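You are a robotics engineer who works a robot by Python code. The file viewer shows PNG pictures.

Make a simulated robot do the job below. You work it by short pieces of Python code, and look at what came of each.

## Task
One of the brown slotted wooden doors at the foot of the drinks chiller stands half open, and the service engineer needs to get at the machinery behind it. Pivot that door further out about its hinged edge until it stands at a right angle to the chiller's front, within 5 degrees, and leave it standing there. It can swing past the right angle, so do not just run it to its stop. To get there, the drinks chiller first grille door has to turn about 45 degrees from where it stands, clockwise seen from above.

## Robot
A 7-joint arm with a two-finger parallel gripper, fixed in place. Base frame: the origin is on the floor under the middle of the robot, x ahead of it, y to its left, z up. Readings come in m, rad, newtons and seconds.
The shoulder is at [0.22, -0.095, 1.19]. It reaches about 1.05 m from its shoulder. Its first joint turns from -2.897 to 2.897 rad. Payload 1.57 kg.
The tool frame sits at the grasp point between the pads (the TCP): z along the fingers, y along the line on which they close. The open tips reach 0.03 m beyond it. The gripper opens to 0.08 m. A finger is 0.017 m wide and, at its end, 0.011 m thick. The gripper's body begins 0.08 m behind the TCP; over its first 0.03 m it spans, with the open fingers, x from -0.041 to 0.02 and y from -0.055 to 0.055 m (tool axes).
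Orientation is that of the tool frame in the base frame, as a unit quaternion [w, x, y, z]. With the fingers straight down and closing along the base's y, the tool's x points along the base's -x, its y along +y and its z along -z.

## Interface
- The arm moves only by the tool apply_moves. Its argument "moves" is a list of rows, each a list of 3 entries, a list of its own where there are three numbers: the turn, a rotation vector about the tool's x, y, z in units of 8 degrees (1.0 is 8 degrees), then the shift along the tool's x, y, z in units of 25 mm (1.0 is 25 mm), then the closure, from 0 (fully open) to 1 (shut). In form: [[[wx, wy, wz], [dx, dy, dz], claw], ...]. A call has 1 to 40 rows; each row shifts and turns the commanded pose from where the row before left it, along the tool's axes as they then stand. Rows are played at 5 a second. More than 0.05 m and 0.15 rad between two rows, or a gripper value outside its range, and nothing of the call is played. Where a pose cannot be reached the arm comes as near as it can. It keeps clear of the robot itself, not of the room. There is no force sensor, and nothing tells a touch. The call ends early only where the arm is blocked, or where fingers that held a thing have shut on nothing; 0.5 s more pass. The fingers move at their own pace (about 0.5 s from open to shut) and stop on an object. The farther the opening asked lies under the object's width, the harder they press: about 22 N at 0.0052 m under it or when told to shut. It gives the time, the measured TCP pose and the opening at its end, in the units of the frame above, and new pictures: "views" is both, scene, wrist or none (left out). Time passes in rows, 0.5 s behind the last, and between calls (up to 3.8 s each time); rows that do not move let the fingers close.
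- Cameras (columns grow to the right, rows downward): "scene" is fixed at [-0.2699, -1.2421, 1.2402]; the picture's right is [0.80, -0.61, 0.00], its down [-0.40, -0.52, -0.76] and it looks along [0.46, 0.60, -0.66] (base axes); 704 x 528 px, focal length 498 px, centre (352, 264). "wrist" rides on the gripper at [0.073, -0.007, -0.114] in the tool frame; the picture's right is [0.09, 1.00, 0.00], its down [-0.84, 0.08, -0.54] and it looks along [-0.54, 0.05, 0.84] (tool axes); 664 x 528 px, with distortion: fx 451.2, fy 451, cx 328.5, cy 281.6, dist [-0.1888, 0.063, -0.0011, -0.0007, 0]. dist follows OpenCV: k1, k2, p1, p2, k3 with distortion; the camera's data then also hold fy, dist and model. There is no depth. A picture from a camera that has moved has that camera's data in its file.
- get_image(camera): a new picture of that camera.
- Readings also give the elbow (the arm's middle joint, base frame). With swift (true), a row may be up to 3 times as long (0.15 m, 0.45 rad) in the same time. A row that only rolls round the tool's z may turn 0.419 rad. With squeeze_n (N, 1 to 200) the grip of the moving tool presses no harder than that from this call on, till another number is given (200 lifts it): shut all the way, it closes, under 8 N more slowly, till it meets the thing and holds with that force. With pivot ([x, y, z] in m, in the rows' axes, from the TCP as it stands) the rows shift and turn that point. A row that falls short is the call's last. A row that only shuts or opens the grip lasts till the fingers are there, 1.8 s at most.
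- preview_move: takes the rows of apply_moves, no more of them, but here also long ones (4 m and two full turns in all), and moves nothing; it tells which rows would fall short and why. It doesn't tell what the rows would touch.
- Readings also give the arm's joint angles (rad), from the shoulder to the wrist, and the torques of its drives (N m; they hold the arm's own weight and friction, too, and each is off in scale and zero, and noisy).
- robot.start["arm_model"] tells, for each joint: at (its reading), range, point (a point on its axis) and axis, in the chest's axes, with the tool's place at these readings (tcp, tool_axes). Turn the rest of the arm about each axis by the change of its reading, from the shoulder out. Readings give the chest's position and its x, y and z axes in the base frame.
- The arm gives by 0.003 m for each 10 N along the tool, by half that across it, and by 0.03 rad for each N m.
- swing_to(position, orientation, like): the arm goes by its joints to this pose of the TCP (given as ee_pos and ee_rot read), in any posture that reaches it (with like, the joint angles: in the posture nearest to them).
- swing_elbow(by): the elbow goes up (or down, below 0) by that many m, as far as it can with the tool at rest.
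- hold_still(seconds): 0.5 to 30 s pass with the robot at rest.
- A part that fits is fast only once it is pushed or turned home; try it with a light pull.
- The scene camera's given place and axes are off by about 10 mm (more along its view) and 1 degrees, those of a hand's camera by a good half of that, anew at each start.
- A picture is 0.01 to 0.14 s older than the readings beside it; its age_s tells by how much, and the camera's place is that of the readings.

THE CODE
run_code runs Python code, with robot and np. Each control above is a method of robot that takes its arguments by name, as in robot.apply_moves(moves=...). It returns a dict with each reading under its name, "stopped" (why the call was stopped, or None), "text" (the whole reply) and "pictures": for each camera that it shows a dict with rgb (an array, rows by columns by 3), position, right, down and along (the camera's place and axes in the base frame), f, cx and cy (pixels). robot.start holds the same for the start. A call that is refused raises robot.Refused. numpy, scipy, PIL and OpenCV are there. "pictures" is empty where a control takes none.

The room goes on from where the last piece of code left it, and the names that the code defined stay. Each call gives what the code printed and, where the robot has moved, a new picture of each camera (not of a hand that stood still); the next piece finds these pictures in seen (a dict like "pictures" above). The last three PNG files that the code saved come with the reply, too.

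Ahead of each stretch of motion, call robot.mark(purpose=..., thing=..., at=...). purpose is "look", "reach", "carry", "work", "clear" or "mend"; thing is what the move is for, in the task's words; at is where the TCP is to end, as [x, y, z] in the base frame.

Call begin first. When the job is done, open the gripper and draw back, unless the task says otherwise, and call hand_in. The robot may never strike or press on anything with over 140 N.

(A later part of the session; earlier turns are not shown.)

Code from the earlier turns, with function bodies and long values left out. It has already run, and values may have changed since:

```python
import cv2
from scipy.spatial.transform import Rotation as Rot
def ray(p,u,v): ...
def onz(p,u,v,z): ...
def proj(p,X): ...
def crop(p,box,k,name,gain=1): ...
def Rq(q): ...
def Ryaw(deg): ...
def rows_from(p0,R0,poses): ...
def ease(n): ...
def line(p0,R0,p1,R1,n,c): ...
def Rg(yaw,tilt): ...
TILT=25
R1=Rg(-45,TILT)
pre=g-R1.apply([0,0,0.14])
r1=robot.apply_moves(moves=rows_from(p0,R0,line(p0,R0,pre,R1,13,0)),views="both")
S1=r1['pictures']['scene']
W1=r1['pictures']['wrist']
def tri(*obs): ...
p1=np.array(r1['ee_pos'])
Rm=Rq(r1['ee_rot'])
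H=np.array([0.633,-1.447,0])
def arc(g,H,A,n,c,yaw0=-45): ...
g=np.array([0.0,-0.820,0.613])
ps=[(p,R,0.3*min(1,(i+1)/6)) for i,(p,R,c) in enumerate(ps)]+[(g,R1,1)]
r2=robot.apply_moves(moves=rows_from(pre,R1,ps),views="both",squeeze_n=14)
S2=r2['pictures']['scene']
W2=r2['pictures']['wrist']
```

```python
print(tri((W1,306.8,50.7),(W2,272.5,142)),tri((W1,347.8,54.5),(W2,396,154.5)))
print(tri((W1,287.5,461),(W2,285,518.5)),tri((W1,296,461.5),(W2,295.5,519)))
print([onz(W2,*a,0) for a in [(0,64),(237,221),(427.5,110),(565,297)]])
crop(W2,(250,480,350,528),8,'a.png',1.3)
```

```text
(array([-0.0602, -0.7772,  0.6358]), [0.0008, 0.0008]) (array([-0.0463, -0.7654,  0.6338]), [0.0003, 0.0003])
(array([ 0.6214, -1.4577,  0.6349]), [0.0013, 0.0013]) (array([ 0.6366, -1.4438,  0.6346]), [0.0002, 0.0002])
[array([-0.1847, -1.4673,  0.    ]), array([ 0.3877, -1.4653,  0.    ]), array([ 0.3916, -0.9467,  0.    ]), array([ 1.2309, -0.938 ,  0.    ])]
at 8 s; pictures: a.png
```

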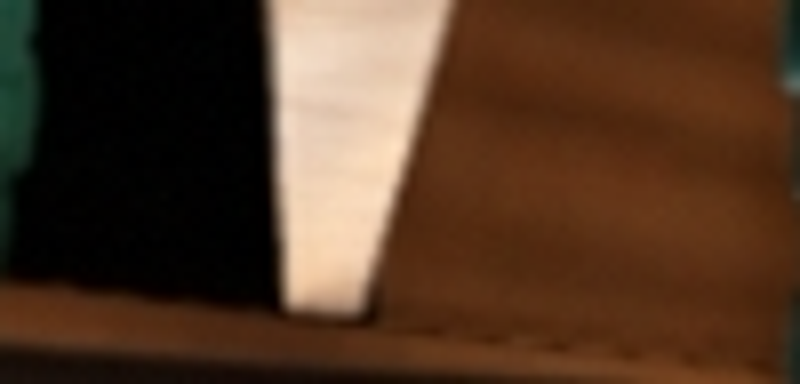

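```python
H=np.array([0.636,-1.444,0])
ps=arc(g,H,45,32,1)
gE,RE,_=ps[-1]
robot.mark(purpose="work",thing="drinks chiller first grille door",at=gE.tolist())
r3=robot.apply_moves(moves=rows_from(g,R1,ps),views="both")
print(gE,RE.as_quat());print(r3['text'])
S3=r3['pictures']['scene'];W3=r3['pictures']['wrist']
crop(W3,(0,0,664,528),2,'a.png',1.3)
```

```text
[ 0.6275 -0.553   0.613 ] [ 0.6903  0.6903 -0.153   0.153 ]
time_s: 14.3
ee_pos: [0.6292, -0.5496, 0.614]
ee_rot: [0.152, 0.689, 0.693, -0.151]
finger_gap: 0.0179
joint angles: [1.384, 1.81, 0.913, 1.497, 1.208, -1.283, -0.681]
joint torques: [1.32, -29.11, 8.98, 0.4, -0.7, -0.84, 0.27]
elbow: [0.3286, -0.499, 1.0642]
joints allow a turn about the tool's z of: [3.84, -2.443]
chest position: [0.2207, -0.0016, 1.1905]
chest axes: [[1.0, 0.0, -0.0008], [0.0, 1.0, 0.0016], [0.0008, -0.0016, 1.0]]
at 14 s; pictures: scene, wrist, a.png
```

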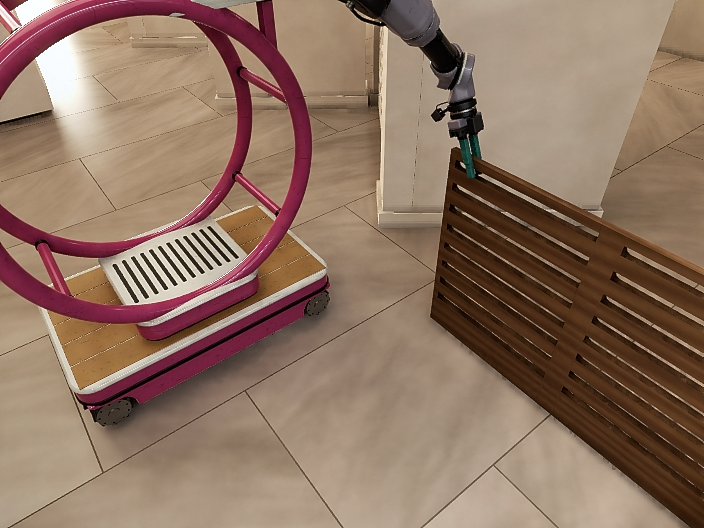

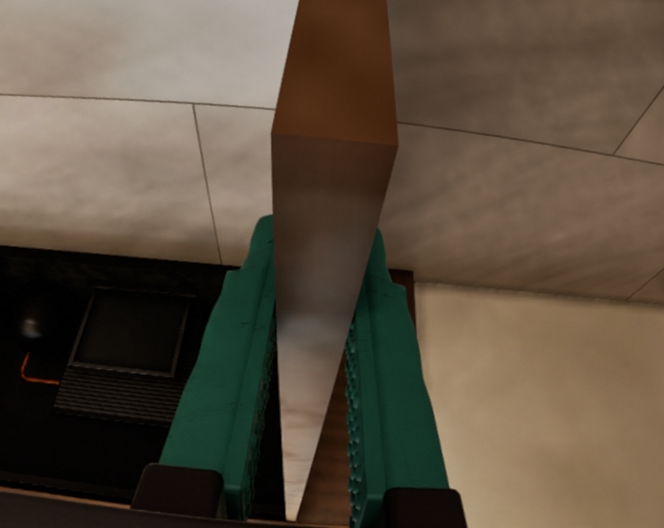

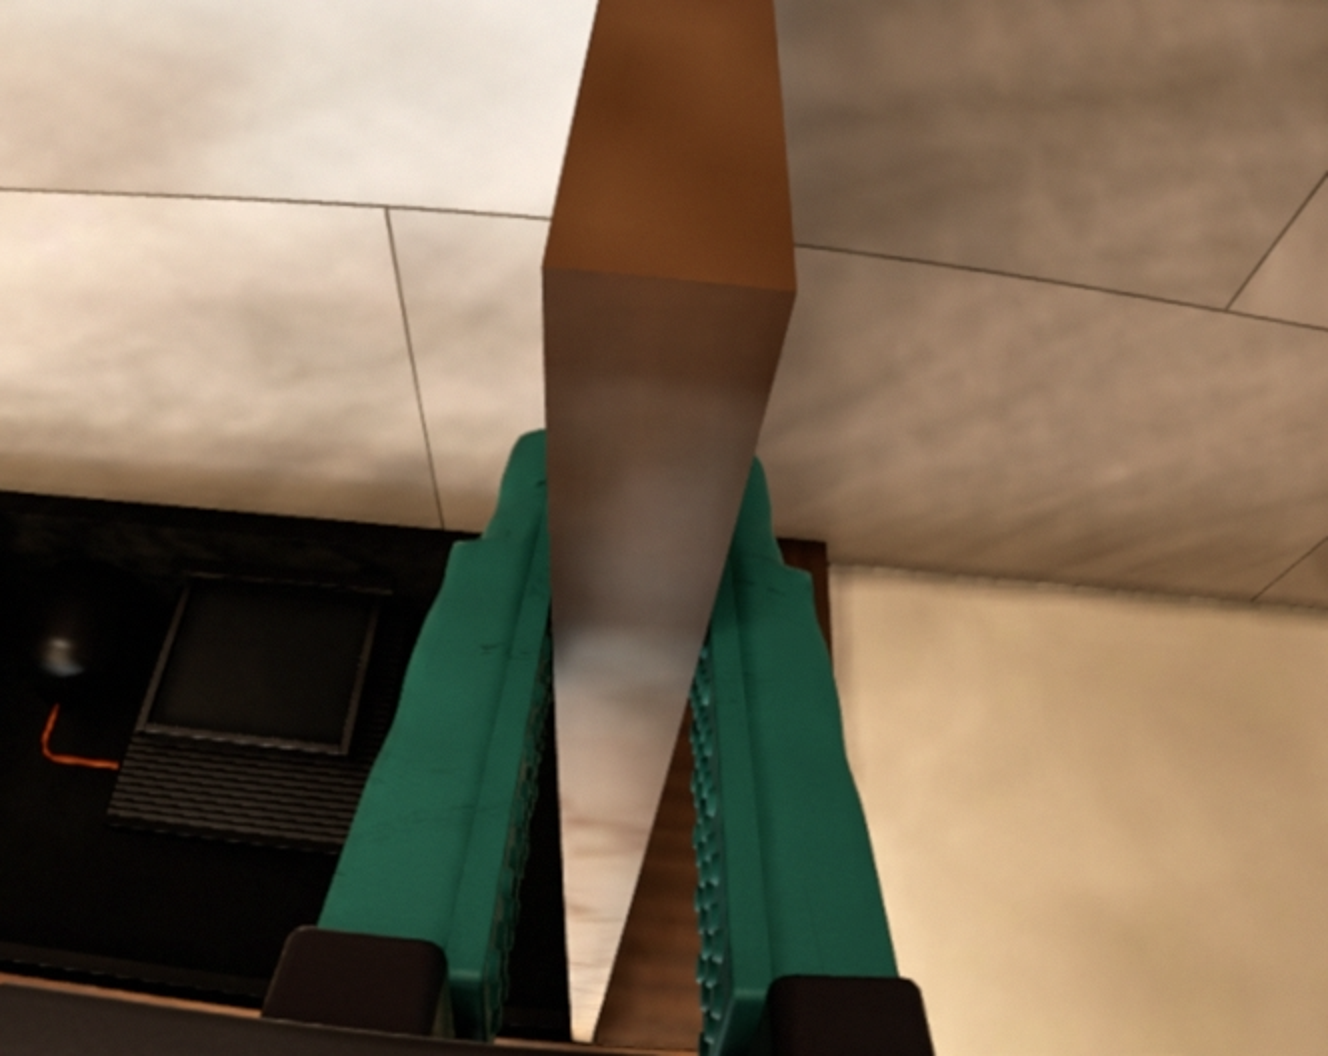

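```python
def ang(a,b): d=b-a; return np.degrees(np.arctan2(d[1],d[0]))
front=ang(onz(W3,0,245,0),onz(W3,221,264.5,0))
d1=ang(onz(W3,285,520,0.635),onz(W3,271.5,132.5,0.635));d2=ang(onz(W3,296,520,0.635),onz(W3,397.5,146,0.635))
print('front',front,'door',d1,d2,'scene bottom',ang(onz(S3,683,527,0.02),onz(S3,430,316,0.02)),'scene tile',ang(onz(S3,102,471.5,0),onz(S3,514,235.5,0)))
pE=np.array(r3['ee_pos']);RmE=Rq(r3['ee_rot'])
out=gE-RE.apply([0,0,0.18])
print(out,robot.preview_move(moves=rows_from(gE,RE,line(gE,RE,out,RE,8,0)))['text'])
```

```text
front -0.7259166818925957 door 90.35924564922745 90.58425992610351 scene bottom 90.00318198062347 scene tile -0.013809217404268067
[ 0.6275 -0.477   0.7761] every row is in reach
at 14 s; pictures: scene, wrist
```

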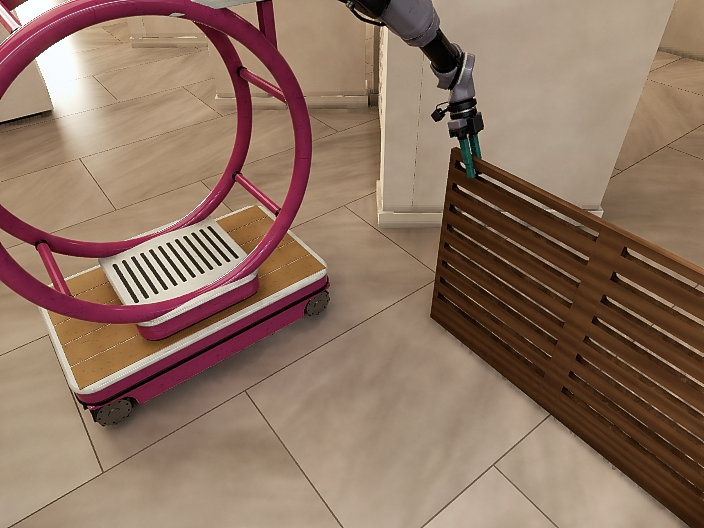

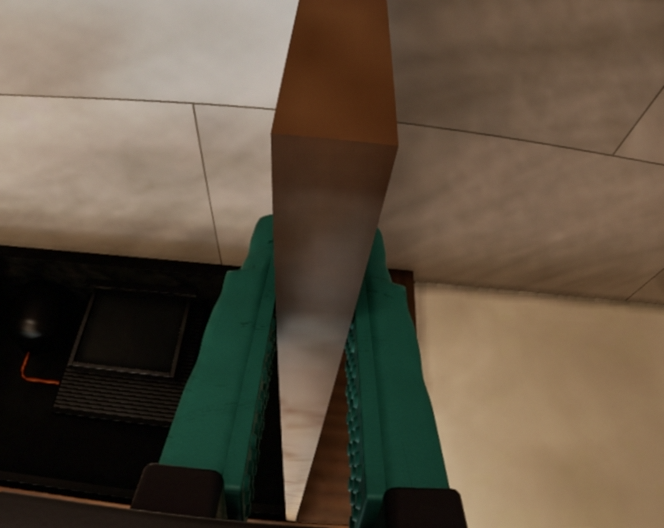

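```python
robot.mark(purpose="clear",thing="drinks chiller first grille door",at=out.tolist())
r4=robot.apply_moves(moves=rows_from(gE,RE,[(gE,RE,0)]+line(gE,RE,out,RE,8,0)),views="both")
print(r4['text'])
S4=r4['pictures']['scene'];W4=r4['pictures']['wrist']
crop(W4,(0,0,664,528),2,'a.png',1.3)
```

```text
time_s: 17.1
ee_pos: [0.6271, -0.4739, 0.7782]
ee_rot: [0.153, 0.689, 0.691, -0.155]
finger_gap: 0.0799
joint angles: [1.395, 1.522, 1.004, 1.929, 1.471, -1.539, -0.4]
joint torques: [-1.15, -27.51, 10.29, 1.08, -0.35, -0.44, 0.04]
elbow: [0.3314, -0.5154, 1.1893]
joints allow a turn about the tool's z of: [3.316, -2.618]
chest position: [0.2207, -0.0016, 1.1905]
chest axes: [[1.0, 0.0, -0.0009], [0.0, 1.0, 0.0017], [0.0009, -0.0017, 1.0]]
at 17 s; pictures: scene, wrist, a.png
```

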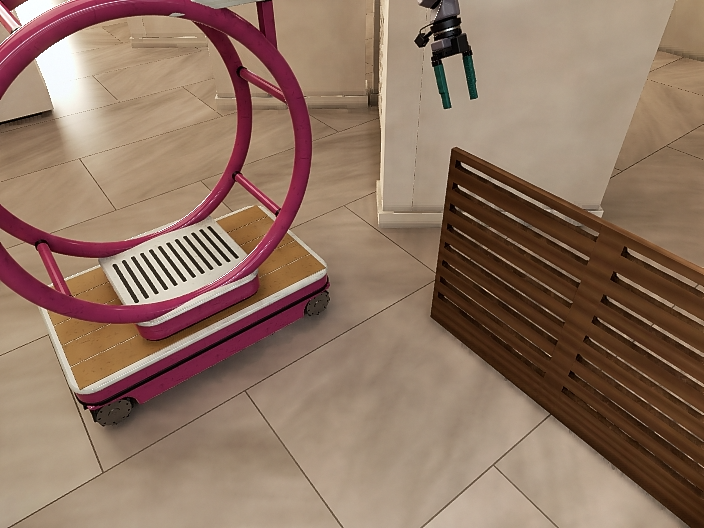

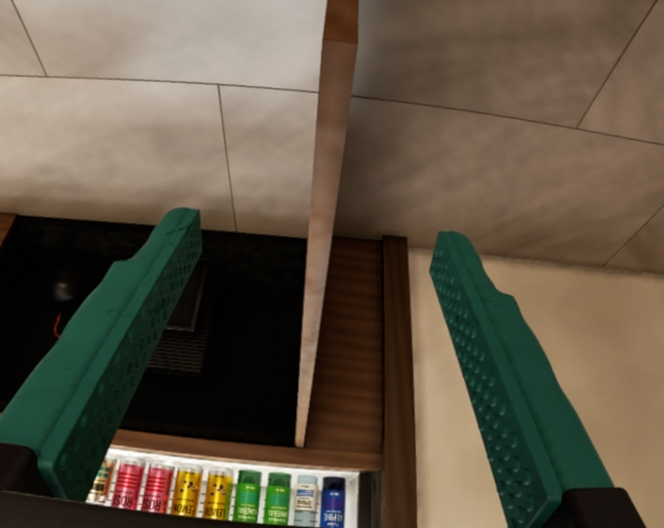

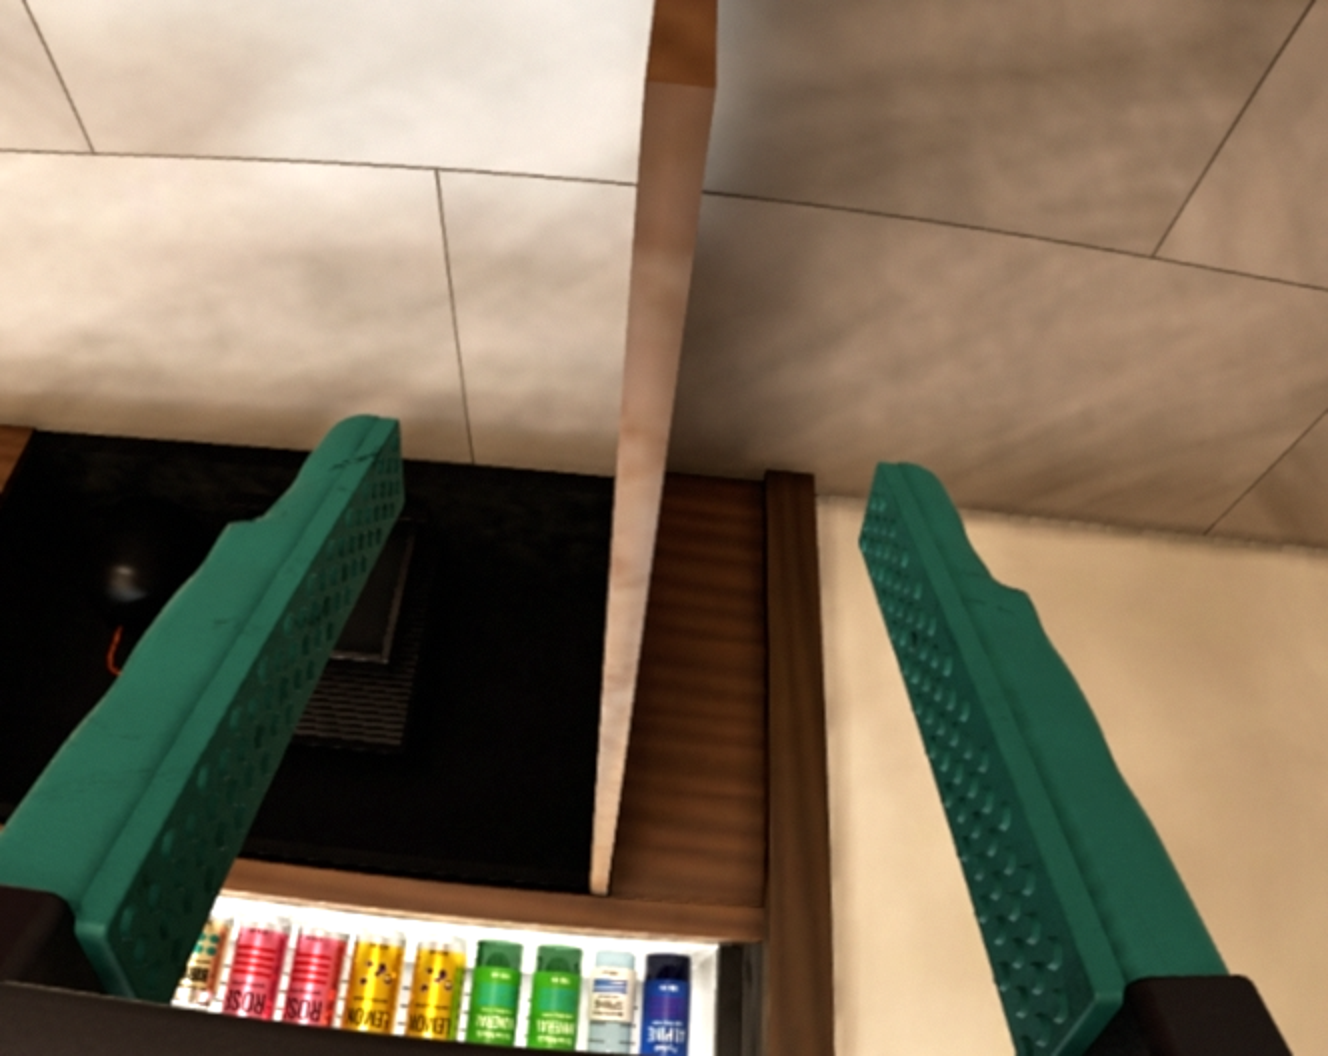

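```python
front=ang(onz(W4,18,215,0),onz(W4,306,238.5,0))
print(front,ang(onz(W4,295.5,446,0.635),onz(W4,323,40,0.635))-front,ang(onz(W4,304,447,0.635),onz(W4,357.5,43,0.635))-front)
r5=robot.get_image(camera='scene');S5=r5['pictures']['scene'];print(r5.get('time_s'))
def gr(p): return cv2.cvtColor(p['rgb'],cv2.COLOR_RGB2GRAY)[190:400,420:640].astype(np.float32)
print(cv2.phaseCorrelate(gr(S3),gr(S3)),cv2.phaseCorrelate(gr(S3),gr(S4)),cv2.phaseCorrelate(gr(S3),gr(S5)))
```

```text
-0.49548815899789167 91.04372904959617 91.19136070209518
None
((0.5, 0.0), 1.0) ((0.7136434407903209, -0.02423025160462089), 0.942547183645115) ((0.7103566597700279, -0.023413631253532685), 0.9446407154852471)
at 17 s; pictures: none, as the robot has not moved
```

Request:
hand_in()

```text
Handed in.
```

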